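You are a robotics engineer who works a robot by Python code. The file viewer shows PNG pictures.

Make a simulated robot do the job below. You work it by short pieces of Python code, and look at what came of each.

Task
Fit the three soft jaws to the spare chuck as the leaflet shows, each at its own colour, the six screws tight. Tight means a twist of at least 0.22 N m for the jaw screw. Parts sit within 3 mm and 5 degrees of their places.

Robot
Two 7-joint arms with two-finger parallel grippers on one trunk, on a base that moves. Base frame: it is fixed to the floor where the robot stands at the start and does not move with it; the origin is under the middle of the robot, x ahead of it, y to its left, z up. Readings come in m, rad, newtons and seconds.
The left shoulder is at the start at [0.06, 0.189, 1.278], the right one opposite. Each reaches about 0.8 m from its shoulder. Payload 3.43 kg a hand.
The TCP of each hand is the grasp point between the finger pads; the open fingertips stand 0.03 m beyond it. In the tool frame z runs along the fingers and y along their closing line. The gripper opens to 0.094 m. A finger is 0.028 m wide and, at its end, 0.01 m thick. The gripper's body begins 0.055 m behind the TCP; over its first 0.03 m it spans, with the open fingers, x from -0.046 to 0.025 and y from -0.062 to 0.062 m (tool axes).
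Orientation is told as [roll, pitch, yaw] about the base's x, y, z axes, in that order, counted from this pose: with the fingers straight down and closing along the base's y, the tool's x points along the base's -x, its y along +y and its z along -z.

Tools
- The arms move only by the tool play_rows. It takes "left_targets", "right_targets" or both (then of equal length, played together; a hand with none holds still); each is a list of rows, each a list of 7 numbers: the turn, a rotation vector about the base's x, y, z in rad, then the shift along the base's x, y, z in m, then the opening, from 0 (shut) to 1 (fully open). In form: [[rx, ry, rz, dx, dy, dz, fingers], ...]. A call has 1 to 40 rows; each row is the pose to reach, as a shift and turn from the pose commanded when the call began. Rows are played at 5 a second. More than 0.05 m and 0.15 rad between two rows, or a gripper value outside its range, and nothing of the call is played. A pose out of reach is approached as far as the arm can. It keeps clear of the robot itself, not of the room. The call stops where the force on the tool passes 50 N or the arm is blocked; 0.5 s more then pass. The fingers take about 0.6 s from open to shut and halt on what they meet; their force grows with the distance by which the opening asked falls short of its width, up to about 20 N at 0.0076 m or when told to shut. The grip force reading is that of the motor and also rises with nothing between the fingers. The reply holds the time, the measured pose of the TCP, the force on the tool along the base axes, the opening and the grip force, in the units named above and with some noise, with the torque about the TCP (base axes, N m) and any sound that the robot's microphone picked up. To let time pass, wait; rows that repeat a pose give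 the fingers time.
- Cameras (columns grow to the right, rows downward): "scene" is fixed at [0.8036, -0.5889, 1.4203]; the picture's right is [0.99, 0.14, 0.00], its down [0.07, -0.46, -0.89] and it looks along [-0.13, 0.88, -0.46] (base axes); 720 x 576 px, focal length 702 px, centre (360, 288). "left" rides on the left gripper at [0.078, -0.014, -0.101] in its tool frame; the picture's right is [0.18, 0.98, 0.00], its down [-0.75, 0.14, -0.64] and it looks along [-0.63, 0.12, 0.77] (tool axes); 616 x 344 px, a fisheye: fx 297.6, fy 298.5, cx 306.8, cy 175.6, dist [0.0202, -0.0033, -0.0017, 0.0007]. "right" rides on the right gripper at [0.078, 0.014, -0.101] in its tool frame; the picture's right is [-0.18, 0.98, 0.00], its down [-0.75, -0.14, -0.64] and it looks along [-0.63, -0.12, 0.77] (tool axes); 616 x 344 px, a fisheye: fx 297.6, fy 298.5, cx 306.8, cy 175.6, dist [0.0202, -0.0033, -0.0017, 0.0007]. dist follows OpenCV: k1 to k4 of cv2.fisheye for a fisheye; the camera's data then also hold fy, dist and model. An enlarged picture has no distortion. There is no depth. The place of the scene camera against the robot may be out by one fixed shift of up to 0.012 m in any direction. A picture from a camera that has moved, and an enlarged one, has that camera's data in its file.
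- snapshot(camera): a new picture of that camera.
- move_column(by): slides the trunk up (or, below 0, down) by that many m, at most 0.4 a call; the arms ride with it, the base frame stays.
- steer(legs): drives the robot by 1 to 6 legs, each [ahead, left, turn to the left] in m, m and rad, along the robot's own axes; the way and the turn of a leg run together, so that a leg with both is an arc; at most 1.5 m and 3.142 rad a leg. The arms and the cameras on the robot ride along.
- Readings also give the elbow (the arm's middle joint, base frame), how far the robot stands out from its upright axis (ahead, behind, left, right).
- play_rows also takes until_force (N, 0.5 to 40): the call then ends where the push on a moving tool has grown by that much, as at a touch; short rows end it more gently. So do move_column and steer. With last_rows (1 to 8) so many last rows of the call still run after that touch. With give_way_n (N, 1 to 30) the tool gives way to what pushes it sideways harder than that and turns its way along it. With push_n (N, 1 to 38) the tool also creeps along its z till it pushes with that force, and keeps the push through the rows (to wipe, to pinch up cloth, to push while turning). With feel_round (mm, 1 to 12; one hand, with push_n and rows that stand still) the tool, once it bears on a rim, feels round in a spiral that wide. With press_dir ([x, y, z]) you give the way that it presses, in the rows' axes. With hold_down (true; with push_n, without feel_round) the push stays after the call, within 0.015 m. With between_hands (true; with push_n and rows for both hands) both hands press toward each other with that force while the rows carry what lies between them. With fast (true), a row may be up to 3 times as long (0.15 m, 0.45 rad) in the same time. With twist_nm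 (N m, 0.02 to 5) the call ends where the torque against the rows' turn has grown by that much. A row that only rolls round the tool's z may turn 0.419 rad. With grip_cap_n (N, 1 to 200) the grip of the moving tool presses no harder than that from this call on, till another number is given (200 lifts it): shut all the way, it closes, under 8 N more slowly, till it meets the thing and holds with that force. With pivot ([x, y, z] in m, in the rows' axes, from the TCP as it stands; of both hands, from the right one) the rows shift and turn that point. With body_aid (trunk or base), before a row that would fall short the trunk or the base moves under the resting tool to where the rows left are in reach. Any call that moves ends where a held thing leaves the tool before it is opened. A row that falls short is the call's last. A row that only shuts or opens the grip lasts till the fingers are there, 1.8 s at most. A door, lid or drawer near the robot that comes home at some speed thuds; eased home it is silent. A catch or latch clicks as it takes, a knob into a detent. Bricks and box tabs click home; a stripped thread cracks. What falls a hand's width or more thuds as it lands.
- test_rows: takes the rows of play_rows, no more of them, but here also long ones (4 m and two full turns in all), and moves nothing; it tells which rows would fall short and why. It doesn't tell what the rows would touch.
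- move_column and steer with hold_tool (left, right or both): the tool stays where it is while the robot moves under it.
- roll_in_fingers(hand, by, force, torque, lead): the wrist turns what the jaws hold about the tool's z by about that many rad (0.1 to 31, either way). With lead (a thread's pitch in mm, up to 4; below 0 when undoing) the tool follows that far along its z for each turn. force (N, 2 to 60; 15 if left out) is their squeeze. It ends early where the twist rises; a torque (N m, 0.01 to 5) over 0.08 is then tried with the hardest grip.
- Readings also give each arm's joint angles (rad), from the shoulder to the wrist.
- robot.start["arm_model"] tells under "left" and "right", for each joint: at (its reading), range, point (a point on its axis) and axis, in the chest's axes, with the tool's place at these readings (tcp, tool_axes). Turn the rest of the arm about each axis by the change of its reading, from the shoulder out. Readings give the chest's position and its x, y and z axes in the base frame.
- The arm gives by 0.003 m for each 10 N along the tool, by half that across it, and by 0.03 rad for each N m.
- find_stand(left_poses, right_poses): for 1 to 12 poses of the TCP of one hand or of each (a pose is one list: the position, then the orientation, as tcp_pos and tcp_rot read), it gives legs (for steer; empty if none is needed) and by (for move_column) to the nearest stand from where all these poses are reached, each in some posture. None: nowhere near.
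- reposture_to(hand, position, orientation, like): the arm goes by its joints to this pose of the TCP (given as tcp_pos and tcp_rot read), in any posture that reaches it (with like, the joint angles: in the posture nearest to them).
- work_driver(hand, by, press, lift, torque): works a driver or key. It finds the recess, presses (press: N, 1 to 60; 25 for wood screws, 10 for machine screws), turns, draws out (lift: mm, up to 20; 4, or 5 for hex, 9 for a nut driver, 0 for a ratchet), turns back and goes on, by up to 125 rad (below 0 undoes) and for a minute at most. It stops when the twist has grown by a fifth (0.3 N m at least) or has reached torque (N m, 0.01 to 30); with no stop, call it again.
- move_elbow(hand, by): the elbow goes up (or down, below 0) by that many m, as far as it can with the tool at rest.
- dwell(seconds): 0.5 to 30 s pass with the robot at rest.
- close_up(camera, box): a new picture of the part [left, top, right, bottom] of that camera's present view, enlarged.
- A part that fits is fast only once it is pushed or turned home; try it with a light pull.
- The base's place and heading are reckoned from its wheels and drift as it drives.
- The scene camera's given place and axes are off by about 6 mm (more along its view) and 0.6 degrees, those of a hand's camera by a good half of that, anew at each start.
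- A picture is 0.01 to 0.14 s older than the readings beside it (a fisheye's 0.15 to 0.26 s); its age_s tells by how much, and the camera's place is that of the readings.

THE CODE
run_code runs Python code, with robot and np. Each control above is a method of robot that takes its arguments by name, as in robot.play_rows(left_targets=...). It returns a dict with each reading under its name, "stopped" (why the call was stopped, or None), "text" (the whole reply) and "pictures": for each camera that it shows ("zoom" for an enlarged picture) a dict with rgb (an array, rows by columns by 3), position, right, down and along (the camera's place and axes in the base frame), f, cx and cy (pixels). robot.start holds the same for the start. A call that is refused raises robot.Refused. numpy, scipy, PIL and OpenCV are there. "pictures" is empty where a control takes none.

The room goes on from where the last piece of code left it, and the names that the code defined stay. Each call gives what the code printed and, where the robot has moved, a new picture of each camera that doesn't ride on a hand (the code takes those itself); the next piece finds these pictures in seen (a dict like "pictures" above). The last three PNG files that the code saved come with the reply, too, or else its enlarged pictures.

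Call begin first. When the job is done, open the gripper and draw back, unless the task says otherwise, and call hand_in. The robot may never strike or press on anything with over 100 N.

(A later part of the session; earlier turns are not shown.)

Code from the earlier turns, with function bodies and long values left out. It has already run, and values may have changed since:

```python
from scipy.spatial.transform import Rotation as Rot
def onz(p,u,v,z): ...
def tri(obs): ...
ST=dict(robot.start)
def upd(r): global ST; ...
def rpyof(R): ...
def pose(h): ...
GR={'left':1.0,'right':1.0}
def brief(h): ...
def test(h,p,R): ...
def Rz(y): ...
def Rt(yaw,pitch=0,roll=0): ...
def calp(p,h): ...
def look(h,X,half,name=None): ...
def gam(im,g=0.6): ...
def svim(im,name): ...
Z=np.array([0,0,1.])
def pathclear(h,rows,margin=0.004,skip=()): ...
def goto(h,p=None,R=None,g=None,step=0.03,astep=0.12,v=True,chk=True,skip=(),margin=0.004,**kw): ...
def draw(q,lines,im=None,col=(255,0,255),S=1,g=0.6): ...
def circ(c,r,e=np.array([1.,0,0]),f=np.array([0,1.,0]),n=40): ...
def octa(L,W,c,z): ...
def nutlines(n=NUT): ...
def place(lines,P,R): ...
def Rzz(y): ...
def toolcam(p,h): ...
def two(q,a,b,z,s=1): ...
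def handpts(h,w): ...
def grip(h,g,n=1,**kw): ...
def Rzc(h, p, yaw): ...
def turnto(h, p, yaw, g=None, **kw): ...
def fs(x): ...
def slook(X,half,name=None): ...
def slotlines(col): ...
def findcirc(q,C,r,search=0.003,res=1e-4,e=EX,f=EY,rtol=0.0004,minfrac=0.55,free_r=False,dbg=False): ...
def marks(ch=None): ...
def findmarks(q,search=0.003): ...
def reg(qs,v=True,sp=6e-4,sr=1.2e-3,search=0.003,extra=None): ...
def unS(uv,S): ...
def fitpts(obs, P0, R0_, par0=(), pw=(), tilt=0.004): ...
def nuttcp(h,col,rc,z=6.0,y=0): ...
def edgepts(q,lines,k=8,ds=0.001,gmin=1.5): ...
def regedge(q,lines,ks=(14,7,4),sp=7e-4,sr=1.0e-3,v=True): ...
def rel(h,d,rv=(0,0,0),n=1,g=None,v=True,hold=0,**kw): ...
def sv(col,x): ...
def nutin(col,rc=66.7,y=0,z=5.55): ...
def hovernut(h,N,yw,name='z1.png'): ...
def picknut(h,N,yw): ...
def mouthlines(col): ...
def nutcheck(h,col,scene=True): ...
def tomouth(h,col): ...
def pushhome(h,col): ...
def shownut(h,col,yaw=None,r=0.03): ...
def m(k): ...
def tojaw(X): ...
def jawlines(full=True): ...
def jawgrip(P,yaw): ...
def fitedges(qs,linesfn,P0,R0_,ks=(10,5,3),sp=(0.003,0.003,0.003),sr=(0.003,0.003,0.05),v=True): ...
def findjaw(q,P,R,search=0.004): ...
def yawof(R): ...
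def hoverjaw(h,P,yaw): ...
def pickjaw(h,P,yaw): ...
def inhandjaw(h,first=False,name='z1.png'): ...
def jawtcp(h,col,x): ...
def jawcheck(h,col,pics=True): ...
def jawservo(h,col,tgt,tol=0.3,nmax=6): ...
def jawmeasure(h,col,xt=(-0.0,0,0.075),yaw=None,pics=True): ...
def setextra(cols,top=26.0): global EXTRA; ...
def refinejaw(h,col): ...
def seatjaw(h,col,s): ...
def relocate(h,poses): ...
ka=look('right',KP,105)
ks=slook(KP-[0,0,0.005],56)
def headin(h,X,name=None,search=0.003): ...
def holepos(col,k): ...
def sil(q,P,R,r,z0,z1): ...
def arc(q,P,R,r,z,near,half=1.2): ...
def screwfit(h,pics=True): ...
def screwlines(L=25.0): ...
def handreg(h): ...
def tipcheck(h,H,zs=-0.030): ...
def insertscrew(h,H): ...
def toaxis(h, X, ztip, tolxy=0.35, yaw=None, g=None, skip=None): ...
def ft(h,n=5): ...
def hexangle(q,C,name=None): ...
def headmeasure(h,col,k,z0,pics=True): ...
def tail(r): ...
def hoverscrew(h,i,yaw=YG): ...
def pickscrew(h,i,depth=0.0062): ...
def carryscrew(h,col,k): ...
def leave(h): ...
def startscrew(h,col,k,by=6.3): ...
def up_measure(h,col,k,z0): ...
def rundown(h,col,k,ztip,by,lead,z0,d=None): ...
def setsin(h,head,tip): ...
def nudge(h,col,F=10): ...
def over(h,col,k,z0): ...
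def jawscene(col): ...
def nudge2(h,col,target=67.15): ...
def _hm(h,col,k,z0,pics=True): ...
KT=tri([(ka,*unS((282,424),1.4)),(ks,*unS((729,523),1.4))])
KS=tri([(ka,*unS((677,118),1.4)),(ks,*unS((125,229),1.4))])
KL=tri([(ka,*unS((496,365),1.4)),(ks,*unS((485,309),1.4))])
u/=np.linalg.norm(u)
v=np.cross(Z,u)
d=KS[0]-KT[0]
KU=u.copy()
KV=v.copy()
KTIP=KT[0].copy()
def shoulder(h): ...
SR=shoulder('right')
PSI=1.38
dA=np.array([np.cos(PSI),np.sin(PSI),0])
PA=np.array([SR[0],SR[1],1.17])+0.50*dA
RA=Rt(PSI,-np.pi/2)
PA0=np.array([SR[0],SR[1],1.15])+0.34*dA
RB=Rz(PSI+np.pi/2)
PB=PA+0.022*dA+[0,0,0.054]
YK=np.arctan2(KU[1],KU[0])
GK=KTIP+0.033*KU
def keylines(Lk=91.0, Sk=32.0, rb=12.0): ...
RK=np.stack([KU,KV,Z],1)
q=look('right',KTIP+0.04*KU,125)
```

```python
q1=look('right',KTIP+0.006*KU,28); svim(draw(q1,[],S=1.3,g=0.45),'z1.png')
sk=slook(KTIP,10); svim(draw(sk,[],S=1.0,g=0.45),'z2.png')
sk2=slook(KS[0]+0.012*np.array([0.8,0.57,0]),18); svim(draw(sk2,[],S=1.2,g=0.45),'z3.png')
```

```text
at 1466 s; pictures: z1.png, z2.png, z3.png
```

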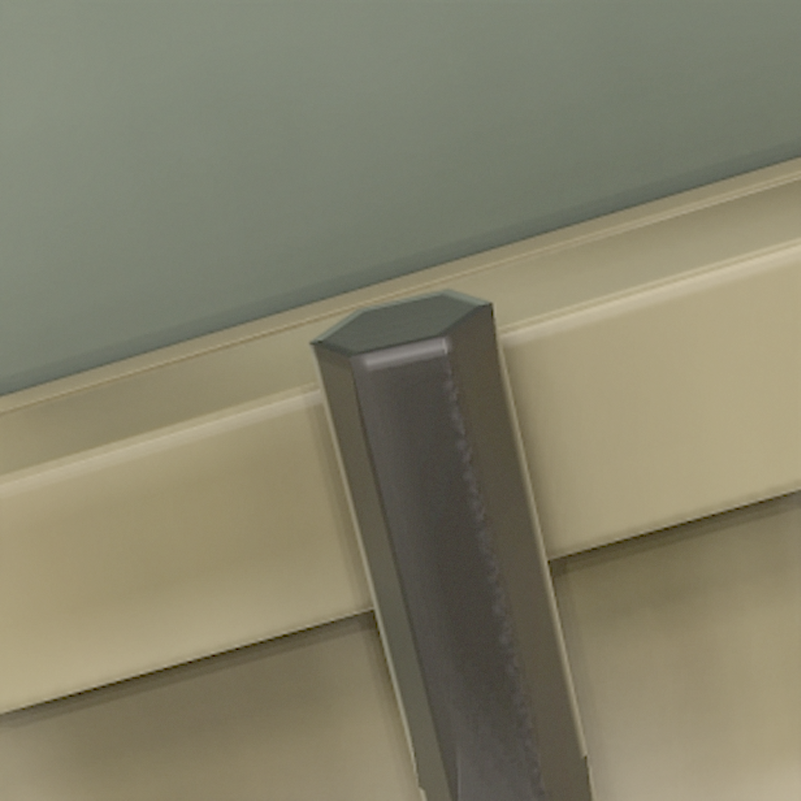

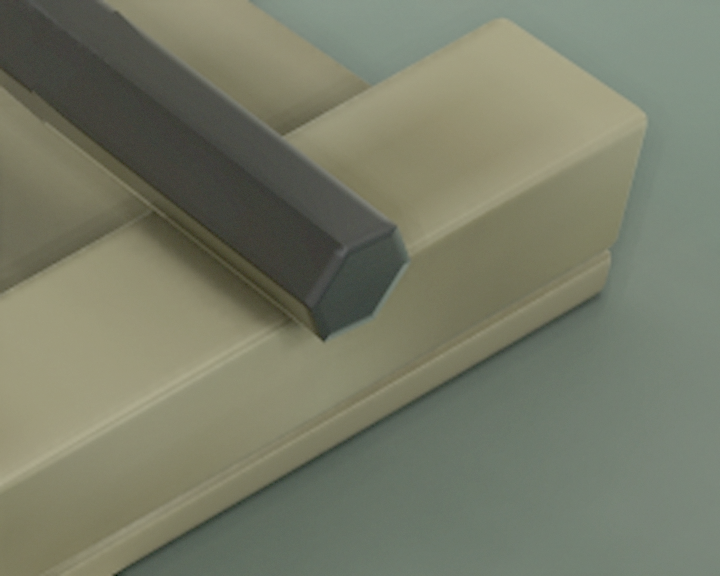

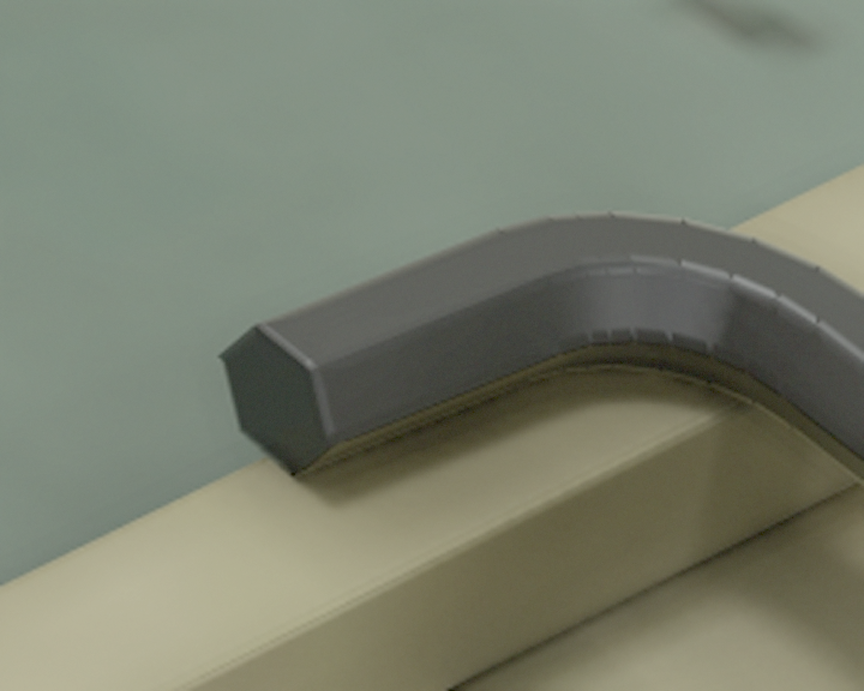

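```python
def keylines(Lk=90.0,Sk=32.0,rb=12.0):
    def path(off,z):
        a=np.linspace(0,np.pi/2,8)
        return [(0,-off,z)]+[(Lk-rb+(rb+off)*np.sin(t),rb-(rb+off)*np.cos(t),z) for t in a]+[(Lk+off,Sk,z)]
    hx=[(4.62,0),(2.31,4),(-2.31,4),(-4.62,0),(-2.31,-4),(2.31,-4),(4.62,0)]
    return [np.array(l)/1000 for l in [path(4.62,0),path(-4.62,0),[(0,y,z) for y,z in hx],[(Lk+y,Sk,z) for y,z in hx]]]
X,er=tri([(q1,*unS((403,324),1.3)),(sk,358,282)]); print(X,er)
lab=onz(q,*unS((451,482),1.4),X[2]+0.004); print(lab)
KTIP=X.copy(); KU=lab-X; KU[2]=0; KU/=np.linalg.norm(KU); KV=np.cross(Z,KU); RK=np.stack([KU,KV,Z],1); YK=np.arctan2(KU[1],KU[0]); print(YK)
KHOME=(KTIP.copy(),RK.copy())
GK=KTIP+0.034*KU+[0,0,0.021]
P=q['tP']; rel('right',GK-P,Rot.from_matrix(Rz(YK)@q['tR'].T).as_rotvec(),n=8,until_force=4); upd(robot.dwell(seconds=0.5))
qq=look('right',KTIP+0.03*KU,125); print(qq['tP']-GK); svim(draw(qq,place(keylines(),KTIP,RK),S=1.4,g=0.5),'z1.png')
```

```text
[1.02   0.0035 0.9   ] [0.0007121527166620092, 0.0007121527166620454]
[0.9916 0.0422 0.904 ]
2.202439985584677
right t 1468.4 p [1.0001 0.032  0.921 ] rpy [0.    0.008 2.204] F [-0.5, -0.4, -0.5] T [-0.01, -0.02, -0.04] w 0.0259 gf 0.1 stop: None
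[-0.0002  0.0008  0.0003]
at 1469 s; pictures: scene, z1.png
```

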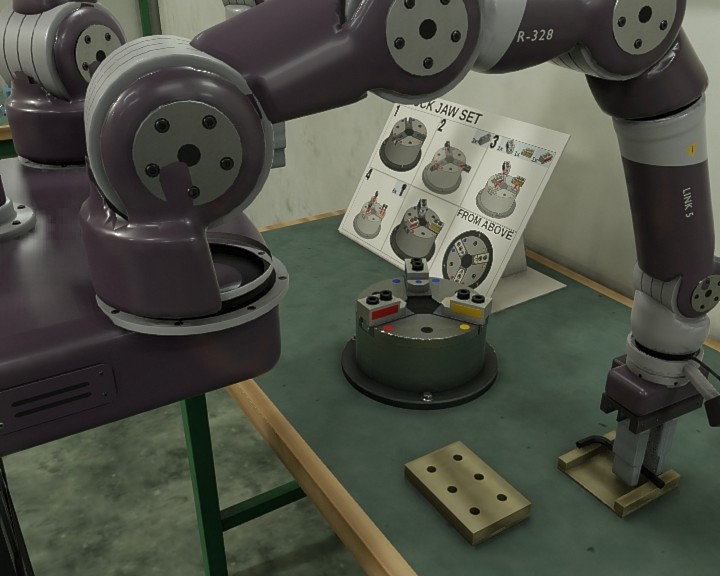

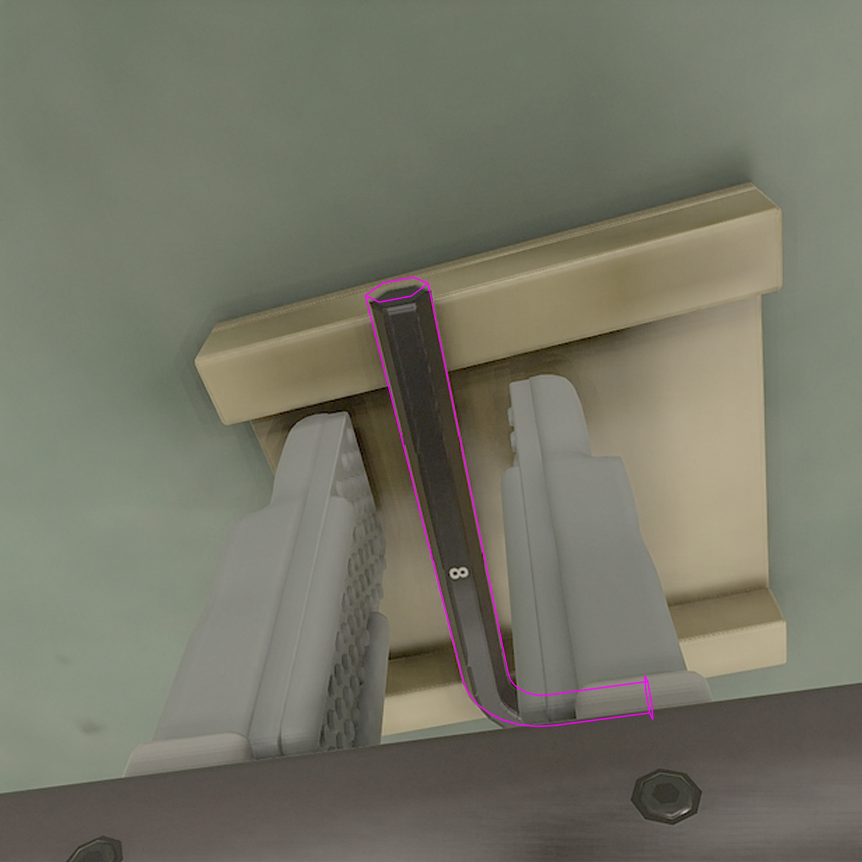

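```python
grip('right',0.0,3); GKA=pose('right')
rel('right',[0,0,0.006],n=3); upd(robot.dwell(seconds=0.5))
qq=look('right',KTIP+0.03*KU,125); svim(draw(qq,[],S=1.2,g=0.5),'z1.png')
upd(robot.dwell(seconds=15)); brief('right')
qq=look('right',KTIP+0.03*KU,125); svim(draw(qq,[],S=1.2,g=0.5),'z2.png')
sk=slook(KTIP+0.045*KU+0.01*KV,45); svim(draw(sk,[],S=1.2,g=0.5),'z3.png')
```

```text
right t 1469.8 p [1.0024 0.0316 0.9205] rpy [0.002 0.005 2.2  ] F [-0.4, -0.8, -0.2] T [0.0, -0.03, 0.02] w 0.0081 gf 20.0 stop: None
right t 1470.8 p [1.0012 0.0318 0.9286] rpy [0.004 0.005 2.2  ] F [-0.1, 0.4, -0.2] T [-0.04, 0.01, -0.01] w 0.0081 gf 20.3 stop: None
right t 1486.3 p [1.0015 0.0318 0.9285] rpy [0.002 0.005 2.2  ] F [0.1, 0.2, -1.2] T [0.03, -0.03, 0.01] w 0.0081 gf 20.4 stop: None
at 1486 s; pictures: scene, z1.png, z2.png, z3.png
```

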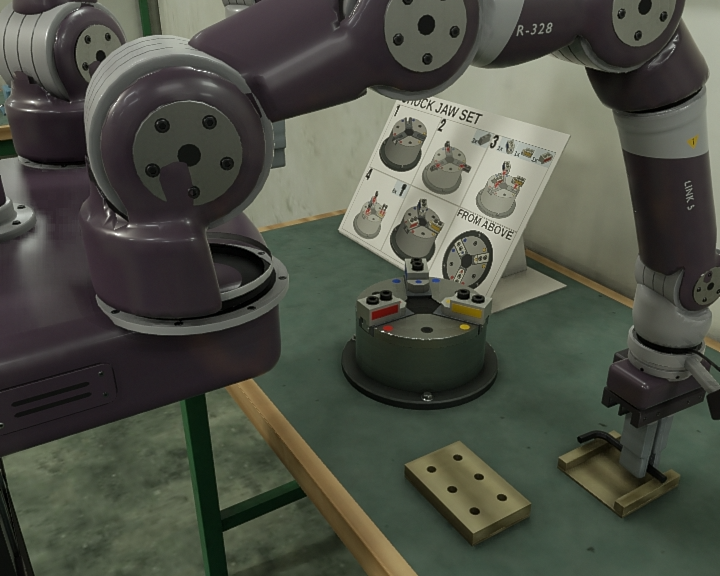

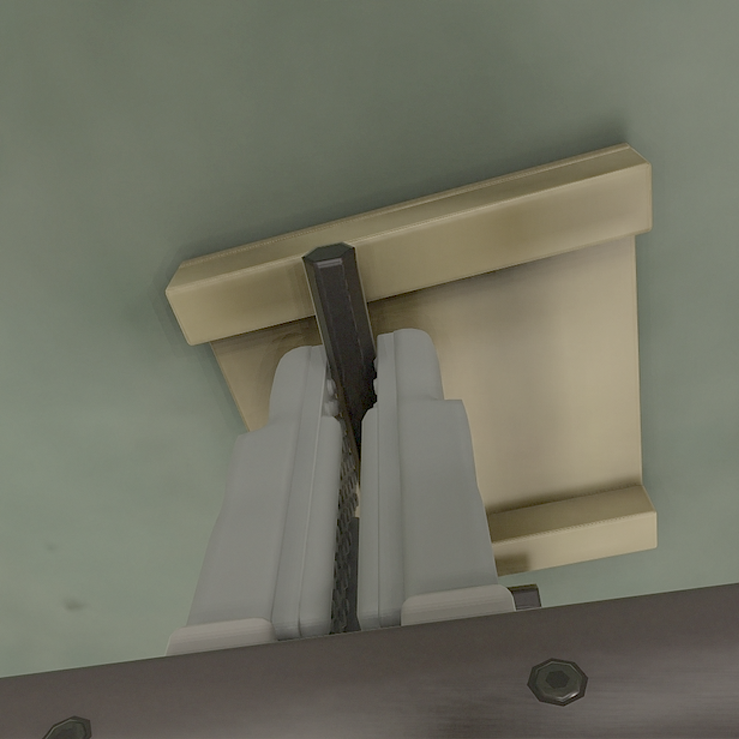

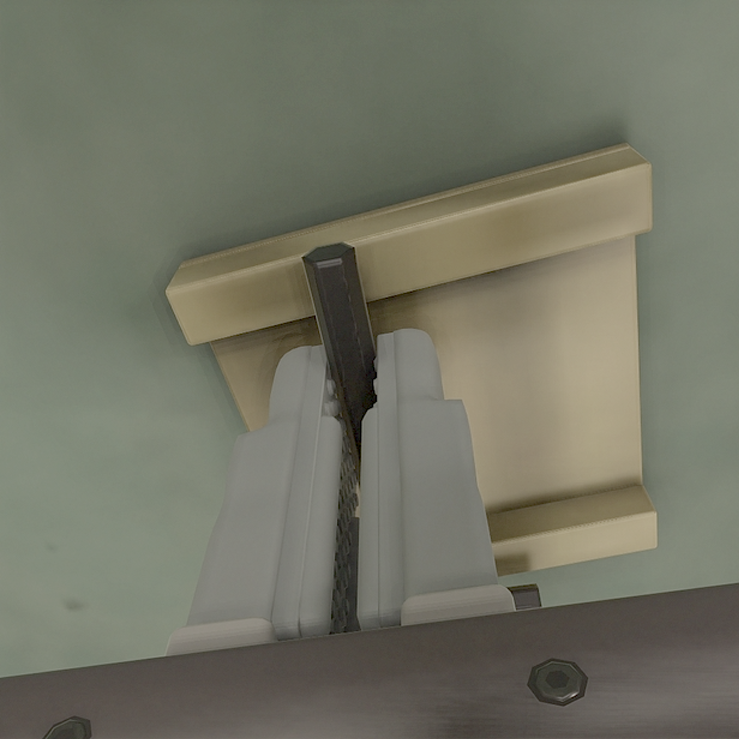

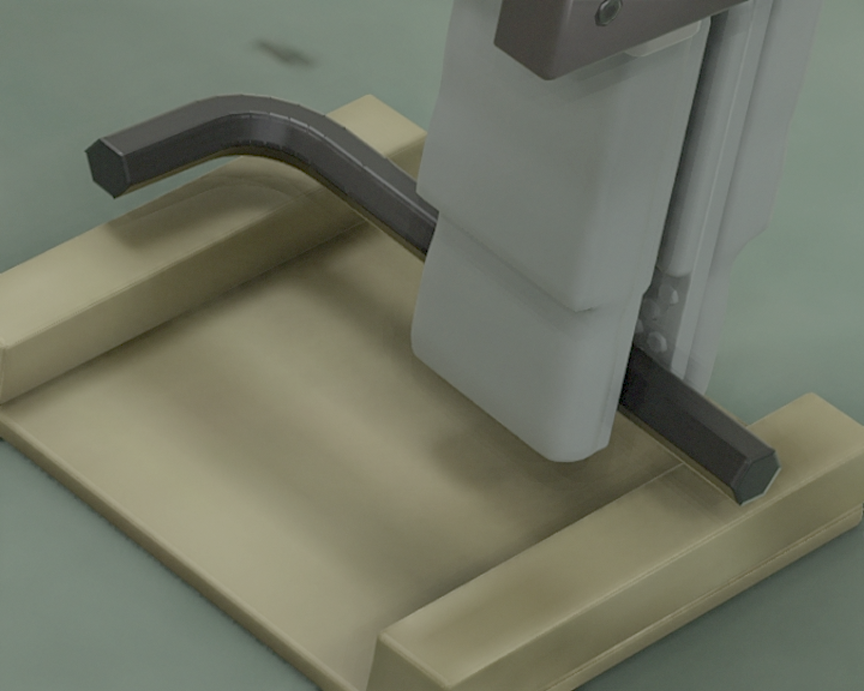

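```python
KA=(np.array([0.0335,0,0.021]),np.array([[-1.,0,0],[0,1,0],[0,0,-1]]))
rel('right',[0,0,0.03],n=3,v=False); goto('right',[0.95,0.05,1.08],Rz(YK),v=False)
upd(robot.move_column(by=0.06))
turnto('right',[0.80,0.13,1.15],PSI,v=False); goto('right',PA0,Rz(PSI)); print(ST['right_joint angles'])
goto('right',PA,RA,astep=0.08); print(ST['right_joint angles'],ST['chest position'])
upd(robot.dwell(seconds=0.6))
qA=look('right',PA+0.021*dA,125); svim(draw(qA,place(keylines(),qA['tP']+qA['tR']@KA[0],qA['tR']@KA[1]),S=1.2,g=0.5),'z2.png')
Pk,Rk=qA['tP']+qA['tR']@KA[0],qA['tR']@KA[1]; print(Pk,Rk)
KBw=(np.array([0,0,0.086]),np.array([[0,-1.,0],[0,0,1],[-1,0,0]]))   # key frame in the left tool frame
print(np.linalg.det(KBw[1]))
RB=Rk@KBw[1].T; PB=Pk-RB@KBw[0]; print(PB,rpyof(RB))
P=pose('left')[0]; goto('left',[P[0],P[1],1.30],g=0.3,v=False)
turnto('left',PB+[-0.08,0.06,0.075],rpyof(RB)[2],v=False)
goto('left',PB+[0,0,0.06],RB); upd(robot.dwell(seconds=0.6)); print(ST['left_joint angles'],ST['chest position']); brief('right')
qB=look('left',Pk+0.06*Rk[:,0],90); svim(draw(qB,place(keylines(),Pk,Rk),S=1.4,g=0.5),'z1.png')
```

```text
right t 1494.4 p [0.6779 0.1554 1.152 ] rpy [0.001 0.002 1.381] F [-0.6, -0.5, -0.3] T [0.05, -0.02, 0.01] w 0.0081 gf 20.0 stop: None
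[-0.696, 0.515, 0.202, 2.049, 0.0, 0.375, -0.002]
right t 1498.8 p [0.7061 0.3125 1.1694] rpy [ 0.724 -1.566  0.658] F [-0.5, -0.3, 0.6] T [0.03, 0.05, 0.0] w 0.0081 gf 19.6 stop: None
[-0.7, 0.846, 0.656, 1.714, 0.0, -1.644, 0.003] [0.4474, -0.0697, 1.3622]
[0.7102 0.3325 1.1366] [[ 0.0049 -0.9824 -0.1865]
 [ 0.0039  0.1865 -0.9824]
 [ 1.      0.0041  0.0047]]
1.0
[0.7106 0.3328 1.2226] [ 0.0047 -0.0041  2.954 ]
left t 1507.6 p [0.7093 0.3343 1.2834] rpy [0.003 0.003 2.949] F [0.1, -0.2, -0.6] T [-0.04, -0.02, 0.0] w 0.0281 gf 0.0 stop: None
[-0.098, 0.307, 0.278, 1.644, 0.002, 0.913, 2.363] [0.4489, -0.0707, 1.3614]
right t 1508.2 p [0.7063 0.3122 1.1699] rpy [ 0.663 -1.564  0.72 ] F [0.9, -0.5, -0.4] T [0.0, 0.01, 0.02] w 0.0081 gf 20.0 stop: None
at 1508 s; pictures: scene, z2.png, z1.png
```

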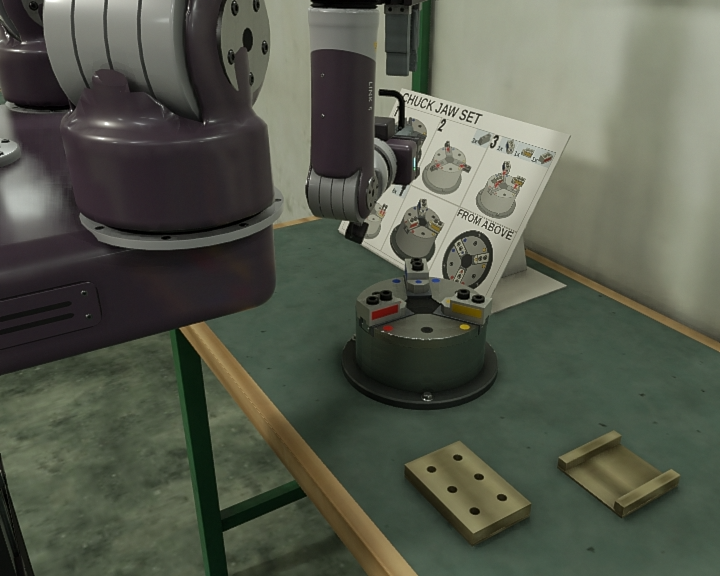

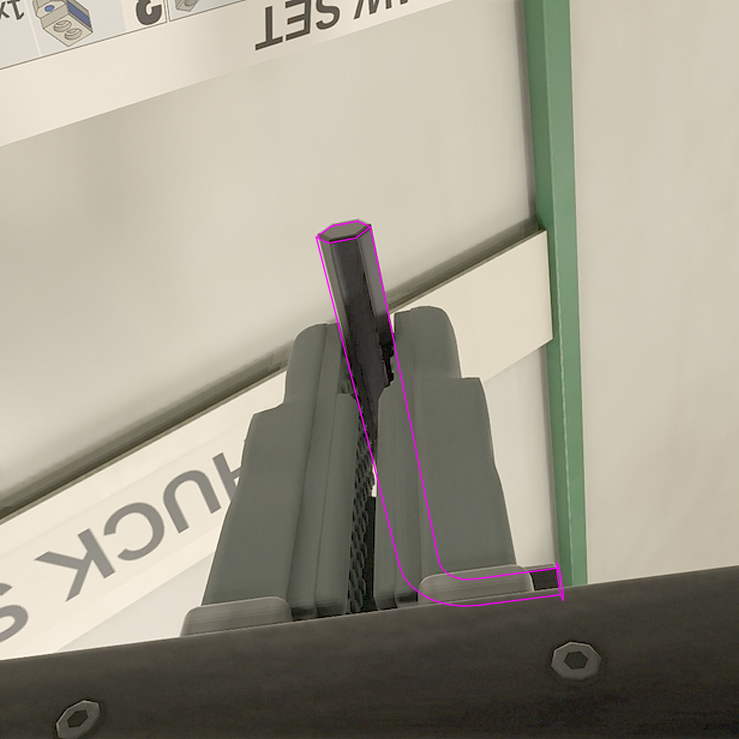

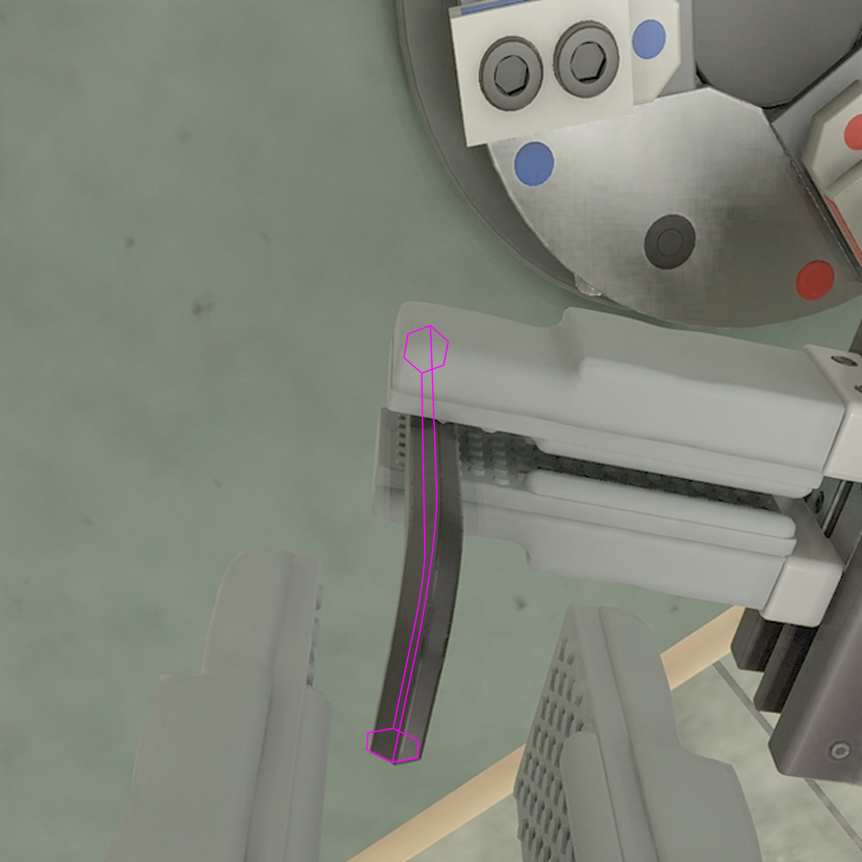

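```python
P,R=pose('left')
rel('left',PB-qB['tP']+[0,0,0.001],n=15,until_force=4); upd(robot.dwell(seconds=0.6)); brief('left'); brief('right')
qB=look('left',Pk+0.06*Rk[:,0],90); qA=look('right',PA+0.021*dA,125); Pk,Rk=qA['tP']+qA['tR']@KA[0],qA['tR']@KA[1]
print('key tip in B',qB['tR'].T@(Pk-qB['tP'])*1000,Rot.from_matrix(qB['tR'].T@Rk@KBw[1].T).as_rotvec())
svim(draw(qB,place(keylines(),Pk,Rk),S=1.4,g=0.5),'z1.png')
sk=slook(Pk+0.075*Rk[:,0],40); svim(draw(sk,place(keylines(),Pk,Rk),S=1.3,g=0.6),'z2.png')
```

```text
left t 1511.8 p [0.7127 0.3328 1.2247] rpy [0.003 0.001 2.949] F [-1.6, -0.5, 0.3] T [-0.03, -0.02, 0.02] w 0.0281 gf 0.1 stop: None
left t 1512.4 p [0.7128 0.3328 1.2248] rpy [0.003 0.001 2.949] F [0.3, -0.3, 0.4] T [-0.02, 0.02, 0.01] w 0.0281 gf 0.0 stop: None
right t 1512.4 p [0.7063 0.3122 1.1699] rpy [ 0.657 -1.567  0.725] F [0.5, 0.1, -0.9] T [-0.01, 0.01, 0.03] w 0.0081 gf 20.0 stop: None
key tip in B [-1.7717  0.5698 88.6564] [-0.0012 -0.0046 -0.0042]
at 1512 s; pictures: scene, z1.png, z2.png
```

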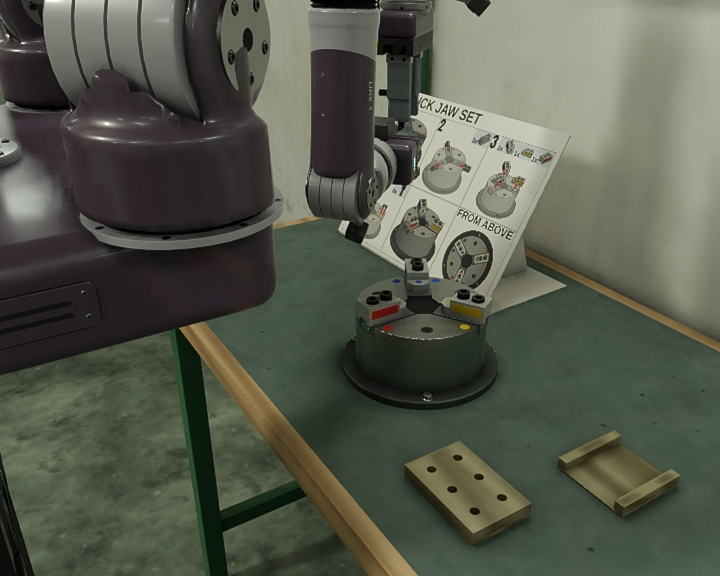

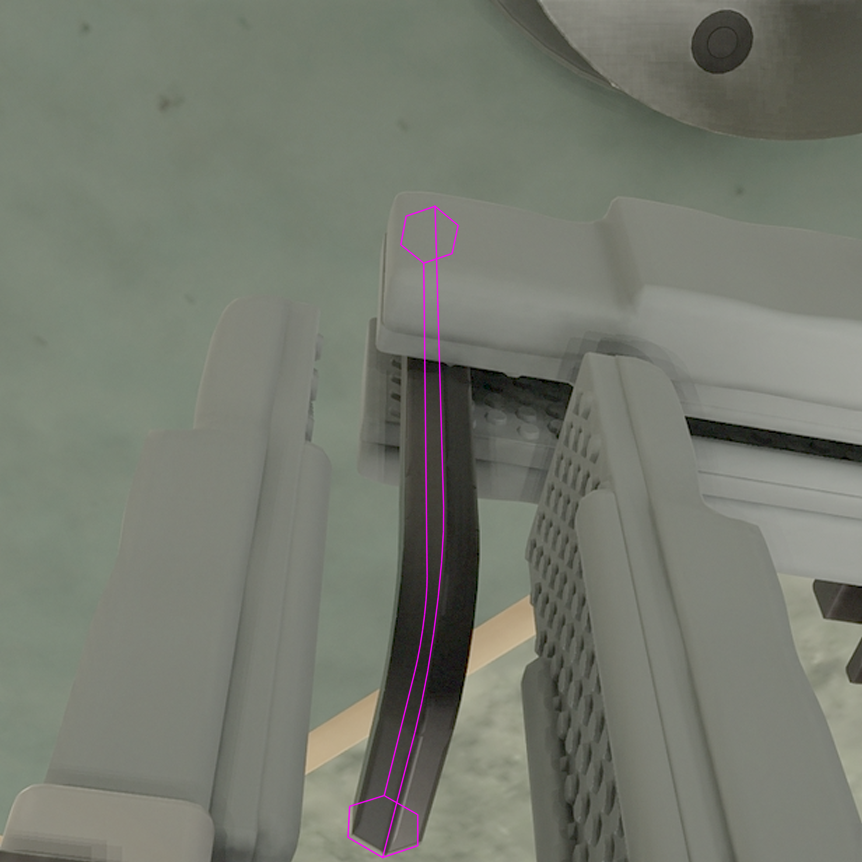

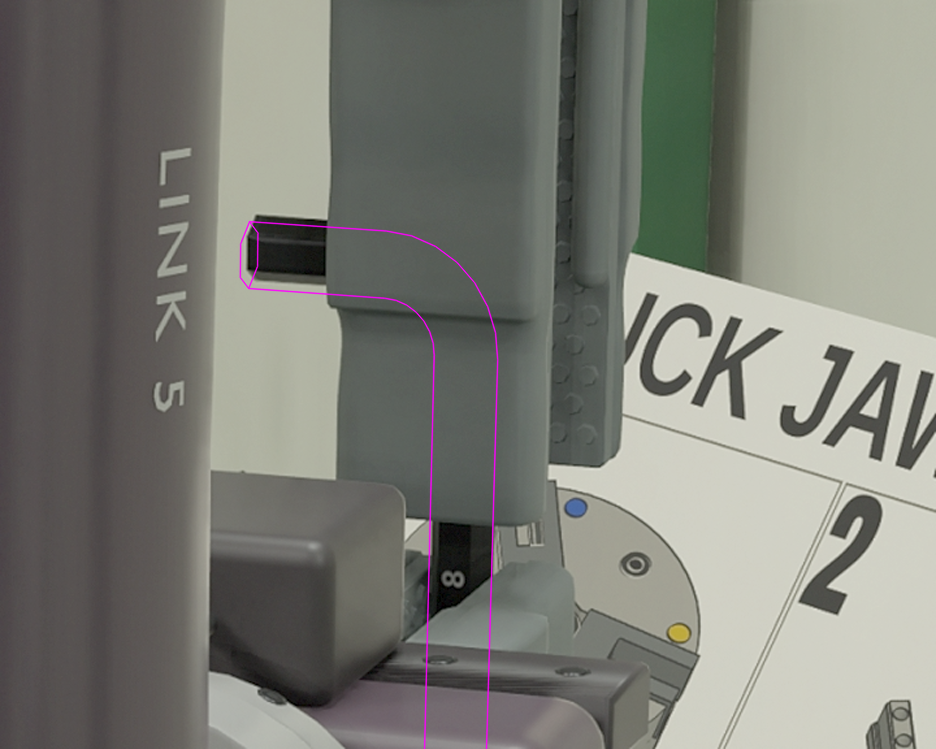

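```python
R=qB['tR']; rel('left',R@np.array([-0.002,0.0008,0.004]),n=4,until_force=4); upd(robot.dwell(seconds=0.6))
qB=look('left',Pk+0.06*Rk[:,0],90); print('key tip in B',qB['tR'].T@(Pk-qB['tP'])*1000)
sk=slook(Pk+0.075*Rk[:,0],40); svim(draw(sk,[],S=1.3,g=0.6),'z2.png')
grip('left',0.0,3); upd(robot.dwell(seconds=0.6)); brief('left'); brief('right')
qB=look('left',Pk+0.06*Rk[:,0],90); svim(draw(qB,[],S=1.2,g=0.5),'z1.png')
sk=slook(Pk+0.075*Rk[:,0],40); svim(draw(sk,[],S=1.3,g=0.6),'z3.png')
```

```text
left t 1513.5 p [0.7115 0.3328 1.2214] rpy [0.003 0.001 2.949] F [0.3, -0.5, 0.1] T [0.0, 0.02, 0.01] w 0.0281 gf 0.0 stop: None
key tip in B [-0.8366  0.2335 84.4507]
left t 1515.3 p [0.7118 0.3323 1.2213] rpy [ 0.    -0.002  2.947] F [-1.0, -1.0, -0.3] T [0.01, 0.02, 0.0] w 0.0116 gf 19.9 stop: None
left t 1515.9 p [0.7118 0.3323 1.2212] rpy [ 0.    -0.002  2.947] F [-1.4, -2.7, 0.0] T [0.02, 0.03, 0.04] w 0.0116 gf 19.2 stop: None
right t 1515.9 p [0.7064 0.3123 1.1697] rpy [ 1.251 -1.562  0.131] F [0.6, 2.3, -0.2] T [-0.09, -0.04, -0.02] w 0.0081 gf 19.8 stop: None
at 1516 s; pictures: scene, z2.png, z1.png, z3.png
```

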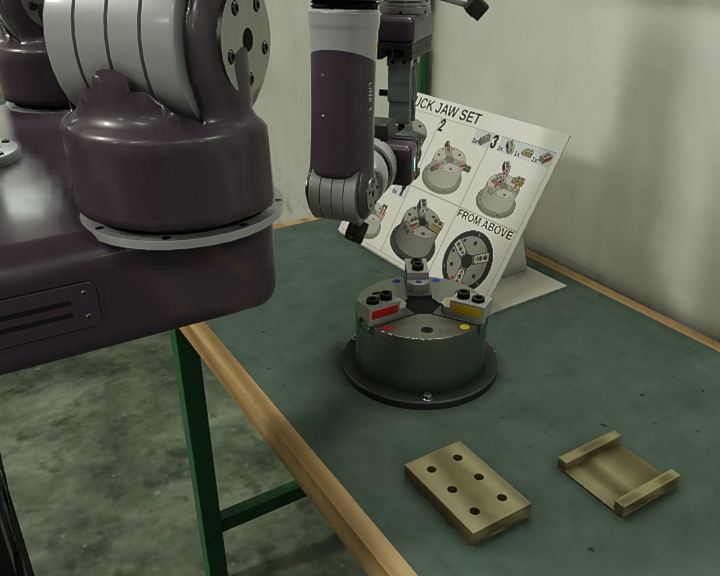

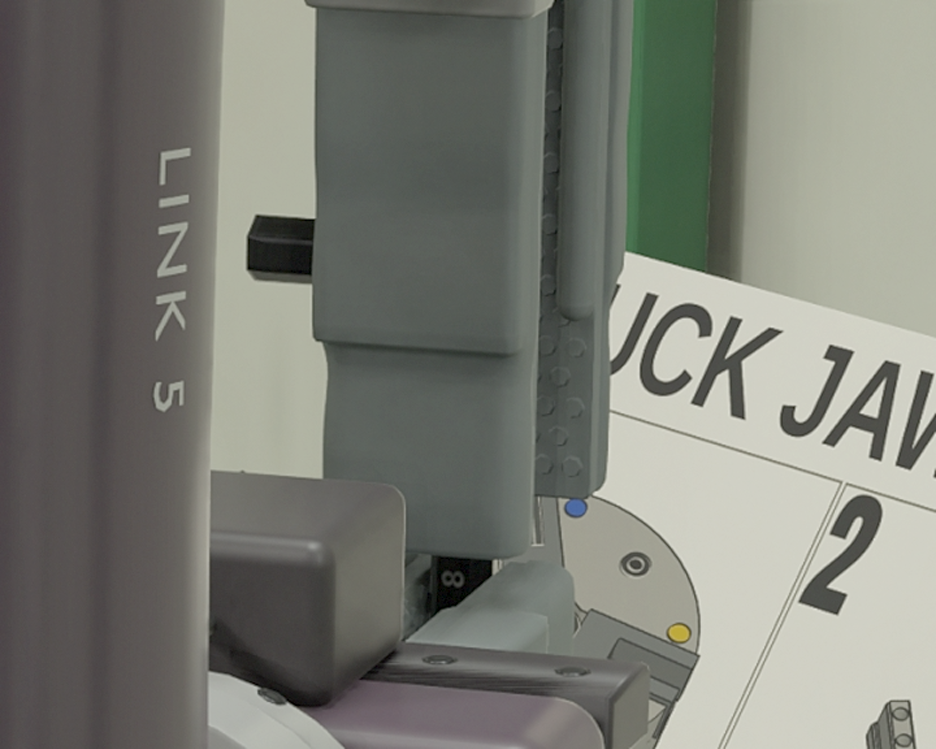

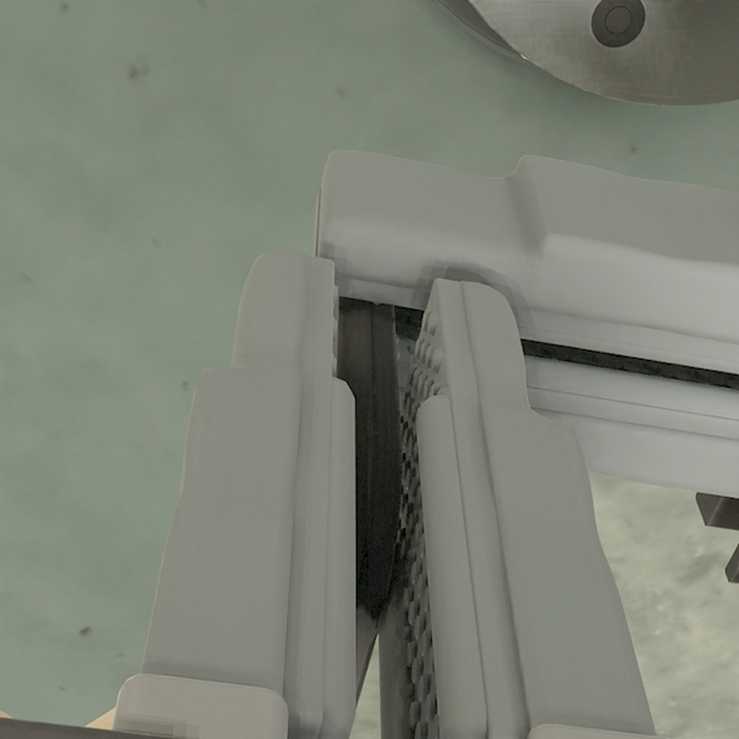

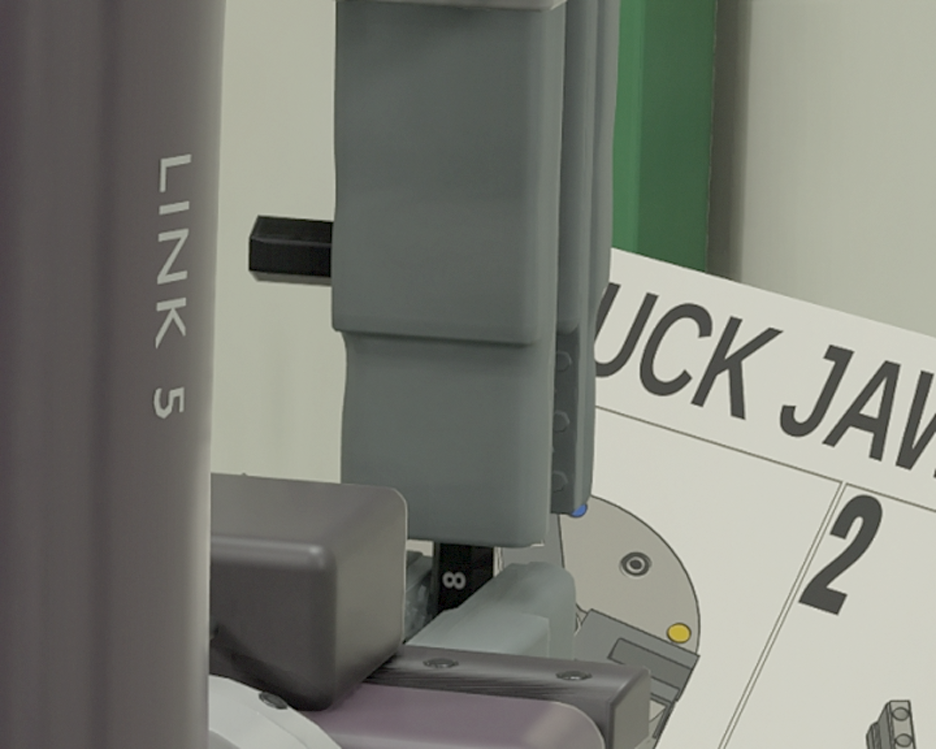

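```python
import inspect
r=robot.dwell(seconds=0.5); upd(r)
print(r['text'])
```

```text
time: 1516.4
left_tcp_pos: [0.7118, 0.3324, 1.2212]
left_tcp_rot: [0.0, -0.002, 2.947]
left_wrist_force: [-0.9, -2.3, -0.7]
left_mean force: [-0.63, -1.93, -0.24]
left_wrist_torque: [0.02, 0.03, 0.03]
left_gripper_width: 0.0116
left_grip_force: 19.4
left_joint angles: [-0.106, 0.382, 0.356, 1.662, -0.003, 0.74, 2.375]
left_elbow: [0.5361, 0.2158, 1.607]
right_tcp_pos: [0.7064, 0.3123, 1.1696]
right_tcp_rot: [1.257, -1.564, 0.125]
right_wrist_force: [0.8, 1.0, -0.8]
right_mean force: [0.85, 1.95, -0.04]
right_wrist_torque: [-0.12, 0.04, 0.01]
right_gripper_width: 0.0081
right_grip_force: 20.4
right_joint angles: [-0.702, 0.848, 0.656, 1.714, 0.002, -1.646, 0.007]
right_elbow: [0.6672, 0.0939, 1.4435]
trunk travel left (down, up): [-0.936, 0.054]
robot x, y, heading: [0.4461, -0.0671, 0.681]
stands out: [0.547, 0.259, 0.267, 0.28]
chest position: [0.449, -0.0707, 1.3614]
chest axes: [[0.7766, 0.63, -0.0017], [-0.63, 0.7766, -0.0007], [0.0009, 0.0016, 1.0]]
at 1516 s; pictures: scene
```

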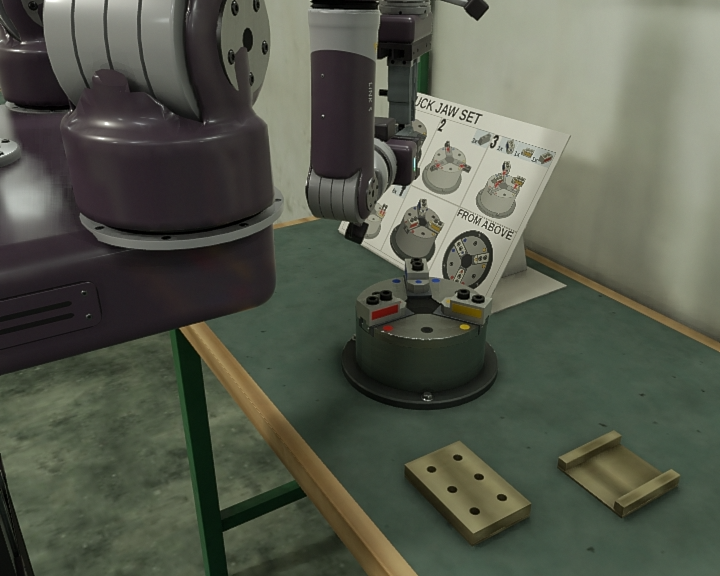

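```python
print(type(KA),KA, KBw, Pk, Rk)
print(GR)
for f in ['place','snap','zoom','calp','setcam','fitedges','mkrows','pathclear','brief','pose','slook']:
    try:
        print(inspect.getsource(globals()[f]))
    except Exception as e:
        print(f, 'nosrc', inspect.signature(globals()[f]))
ql=look('left',Pk+[0,0,0.07],110); qr=look('right',Pk+[0,0,0.06],110)
svim(gam(ql['rgb'],0.6),'a.png'); svim(gam(qr['rgb'],0.6),'b.png')
```

```text
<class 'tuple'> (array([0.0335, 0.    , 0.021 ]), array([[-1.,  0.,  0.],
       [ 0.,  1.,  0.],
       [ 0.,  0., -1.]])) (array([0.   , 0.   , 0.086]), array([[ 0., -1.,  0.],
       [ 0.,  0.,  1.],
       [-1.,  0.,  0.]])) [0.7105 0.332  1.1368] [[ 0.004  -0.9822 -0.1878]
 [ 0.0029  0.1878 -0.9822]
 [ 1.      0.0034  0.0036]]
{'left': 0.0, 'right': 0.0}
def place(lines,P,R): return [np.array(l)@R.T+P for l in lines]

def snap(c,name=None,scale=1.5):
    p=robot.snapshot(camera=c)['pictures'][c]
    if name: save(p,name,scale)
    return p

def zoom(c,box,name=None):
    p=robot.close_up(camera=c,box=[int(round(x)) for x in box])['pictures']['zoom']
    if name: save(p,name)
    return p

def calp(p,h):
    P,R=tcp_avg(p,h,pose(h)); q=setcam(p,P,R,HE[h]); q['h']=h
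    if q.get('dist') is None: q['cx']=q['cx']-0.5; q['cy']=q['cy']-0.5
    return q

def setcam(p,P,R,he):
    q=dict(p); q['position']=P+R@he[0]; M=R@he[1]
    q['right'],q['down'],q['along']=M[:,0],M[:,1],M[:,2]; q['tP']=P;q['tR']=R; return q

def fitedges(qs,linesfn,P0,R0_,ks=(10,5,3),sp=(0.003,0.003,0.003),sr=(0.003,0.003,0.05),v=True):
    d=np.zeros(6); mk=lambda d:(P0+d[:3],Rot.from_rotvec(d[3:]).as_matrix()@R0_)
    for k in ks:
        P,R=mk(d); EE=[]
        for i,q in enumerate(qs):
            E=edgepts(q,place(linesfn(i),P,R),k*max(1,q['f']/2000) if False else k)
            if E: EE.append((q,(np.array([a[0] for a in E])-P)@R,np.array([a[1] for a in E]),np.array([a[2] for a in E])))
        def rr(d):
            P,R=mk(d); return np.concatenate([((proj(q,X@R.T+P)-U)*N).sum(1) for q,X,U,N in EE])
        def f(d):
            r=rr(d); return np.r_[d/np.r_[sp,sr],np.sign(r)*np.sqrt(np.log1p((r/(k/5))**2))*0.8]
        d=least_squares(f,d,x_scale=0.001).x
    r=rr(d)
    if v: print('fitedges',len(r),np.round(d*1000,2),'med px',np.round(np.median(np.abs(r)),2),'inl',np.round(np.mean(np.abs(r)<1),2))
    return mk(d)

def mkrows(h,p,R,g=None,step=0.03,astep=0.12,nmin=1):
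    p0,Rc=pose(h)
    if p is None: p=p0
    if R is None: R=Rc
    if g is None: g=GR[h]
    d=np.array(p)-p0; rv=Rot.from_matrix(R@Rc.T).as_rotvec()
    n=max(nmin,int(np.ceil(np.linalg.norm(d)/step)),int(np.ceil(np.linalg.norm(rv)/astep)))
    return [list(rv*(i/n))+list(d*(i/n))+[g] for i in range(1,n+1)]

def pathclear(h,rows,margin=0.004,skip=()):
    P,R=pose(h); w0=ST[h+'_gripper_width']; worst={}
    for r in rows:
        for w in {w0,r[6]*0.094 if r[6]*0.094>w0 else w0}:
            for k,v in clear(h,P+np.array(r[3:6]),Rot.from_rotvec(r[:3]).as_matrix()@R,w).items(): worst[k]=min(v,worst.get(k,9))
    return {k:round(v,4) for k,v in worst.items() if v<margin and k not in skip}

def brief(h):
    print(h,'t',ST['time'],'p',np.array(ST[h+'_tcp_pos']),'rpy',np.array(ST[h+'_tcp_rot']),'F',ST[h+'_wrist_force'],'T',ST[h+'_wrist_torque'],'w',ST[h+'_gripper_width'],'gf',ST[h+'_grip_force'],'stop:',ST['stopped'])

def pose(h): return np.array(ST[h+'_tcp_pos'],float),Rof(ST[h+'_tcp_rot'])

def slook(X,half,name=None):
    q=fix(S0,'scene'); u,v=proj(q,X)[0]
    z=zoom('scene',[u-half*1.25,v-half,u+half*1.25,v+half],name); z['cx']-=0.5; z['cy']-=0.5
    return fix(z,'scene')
at 1516 s; pictures: a.png, b.png
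```

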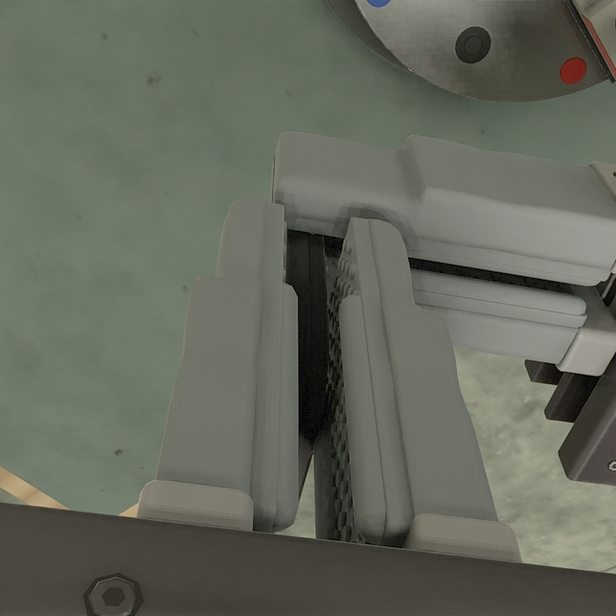

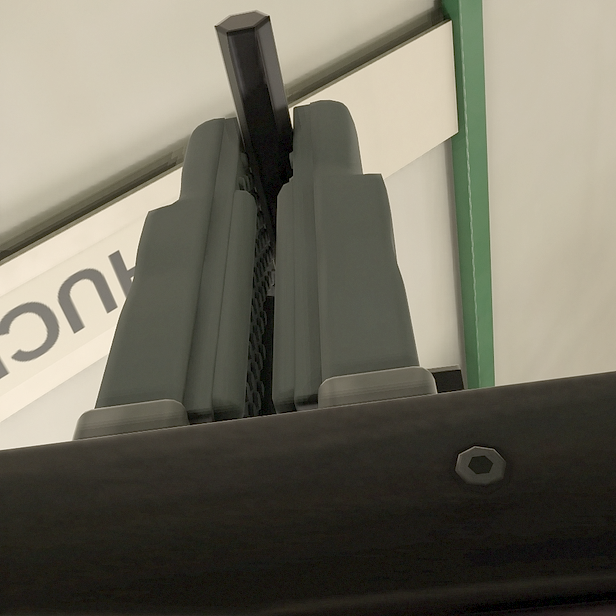

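```python
grip('left',0.3,n=2)
P,R=pose('left')
rel('left',np.array([0,0,0.0125])+R@[-0.001,0,0],n=3,hold=1,until_force=8)
print(ft('right',2),ft('left',2))
grip('left',0.0,n=2)
print(ft('right',2),ft('left',2)); brief('left'); brief('right')
ql=look('left',Pk+[0,0,0.07],110); qr=look('right',Pk+[0,0,0.06],110)
svim(gam(ql['rgb'],0.6),'a.png'); svim(gam(qr['rgb'],0.6),'b.png')
```

```text
left t 1517.1 p [0.7115 0.3328 1.2213] rpy [ 0.    -0.002  2.947] F [-0.7, 0.3, 0.0] T [-0.03, -0.01, 0.0] w 0.0287 gf 0.1 stop: None
left t 1518.1 p [0.7098 0.334  1.2333] rpy [ 0.    -0.002  2.947] F [0.7, -0.6, 0.0] T [0.0, 0.02, 0.0] w 0.0287 gf 0.0 stop: None
(array([ 0.1 , -0.2 , -0.35]), array([ 0.01 , -0.005, -0.01 ])) (array([ 0.25, -0.6 , -0.15]), array([-0.03 , -0.005,  0.   ]))
left t 1520.9 p [0.7104 0.3329 1.2342] rpy [ 0.002 -0.001  2.947] F [0.4, 0.8, 1.4] T [-0.01, -0.03, -0.04] w 0.0076 gf 20.1 stop: None
(array([-0.5 , -0.55, -0.45]), array([ 0.07 , -0.025,  0.04 ])) (array([1.2 , 0.65, 0.  ]), array([-0.01, -0.04, -0.04]))
left t 1523.0 p [0.7103 0.3328 1.2343] rpy [ 0.003 -0.001  2.947] F [1.5, 0.3, -0.1] T [0.03, -0.04, -0.06] w 0.0076 gf 19.9 stop: None
right t 1523.0 p [0.7063 0.3113 1.169 ] rpy [ 1.987 -1.562 -0.605] F [-0.3, -1.1, -1.1] T [0.01, -0.04, 0.05] w 0.0081 gf 20.6 stop: None
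at 1523 s; pictures: scene, a.png, b.png
```

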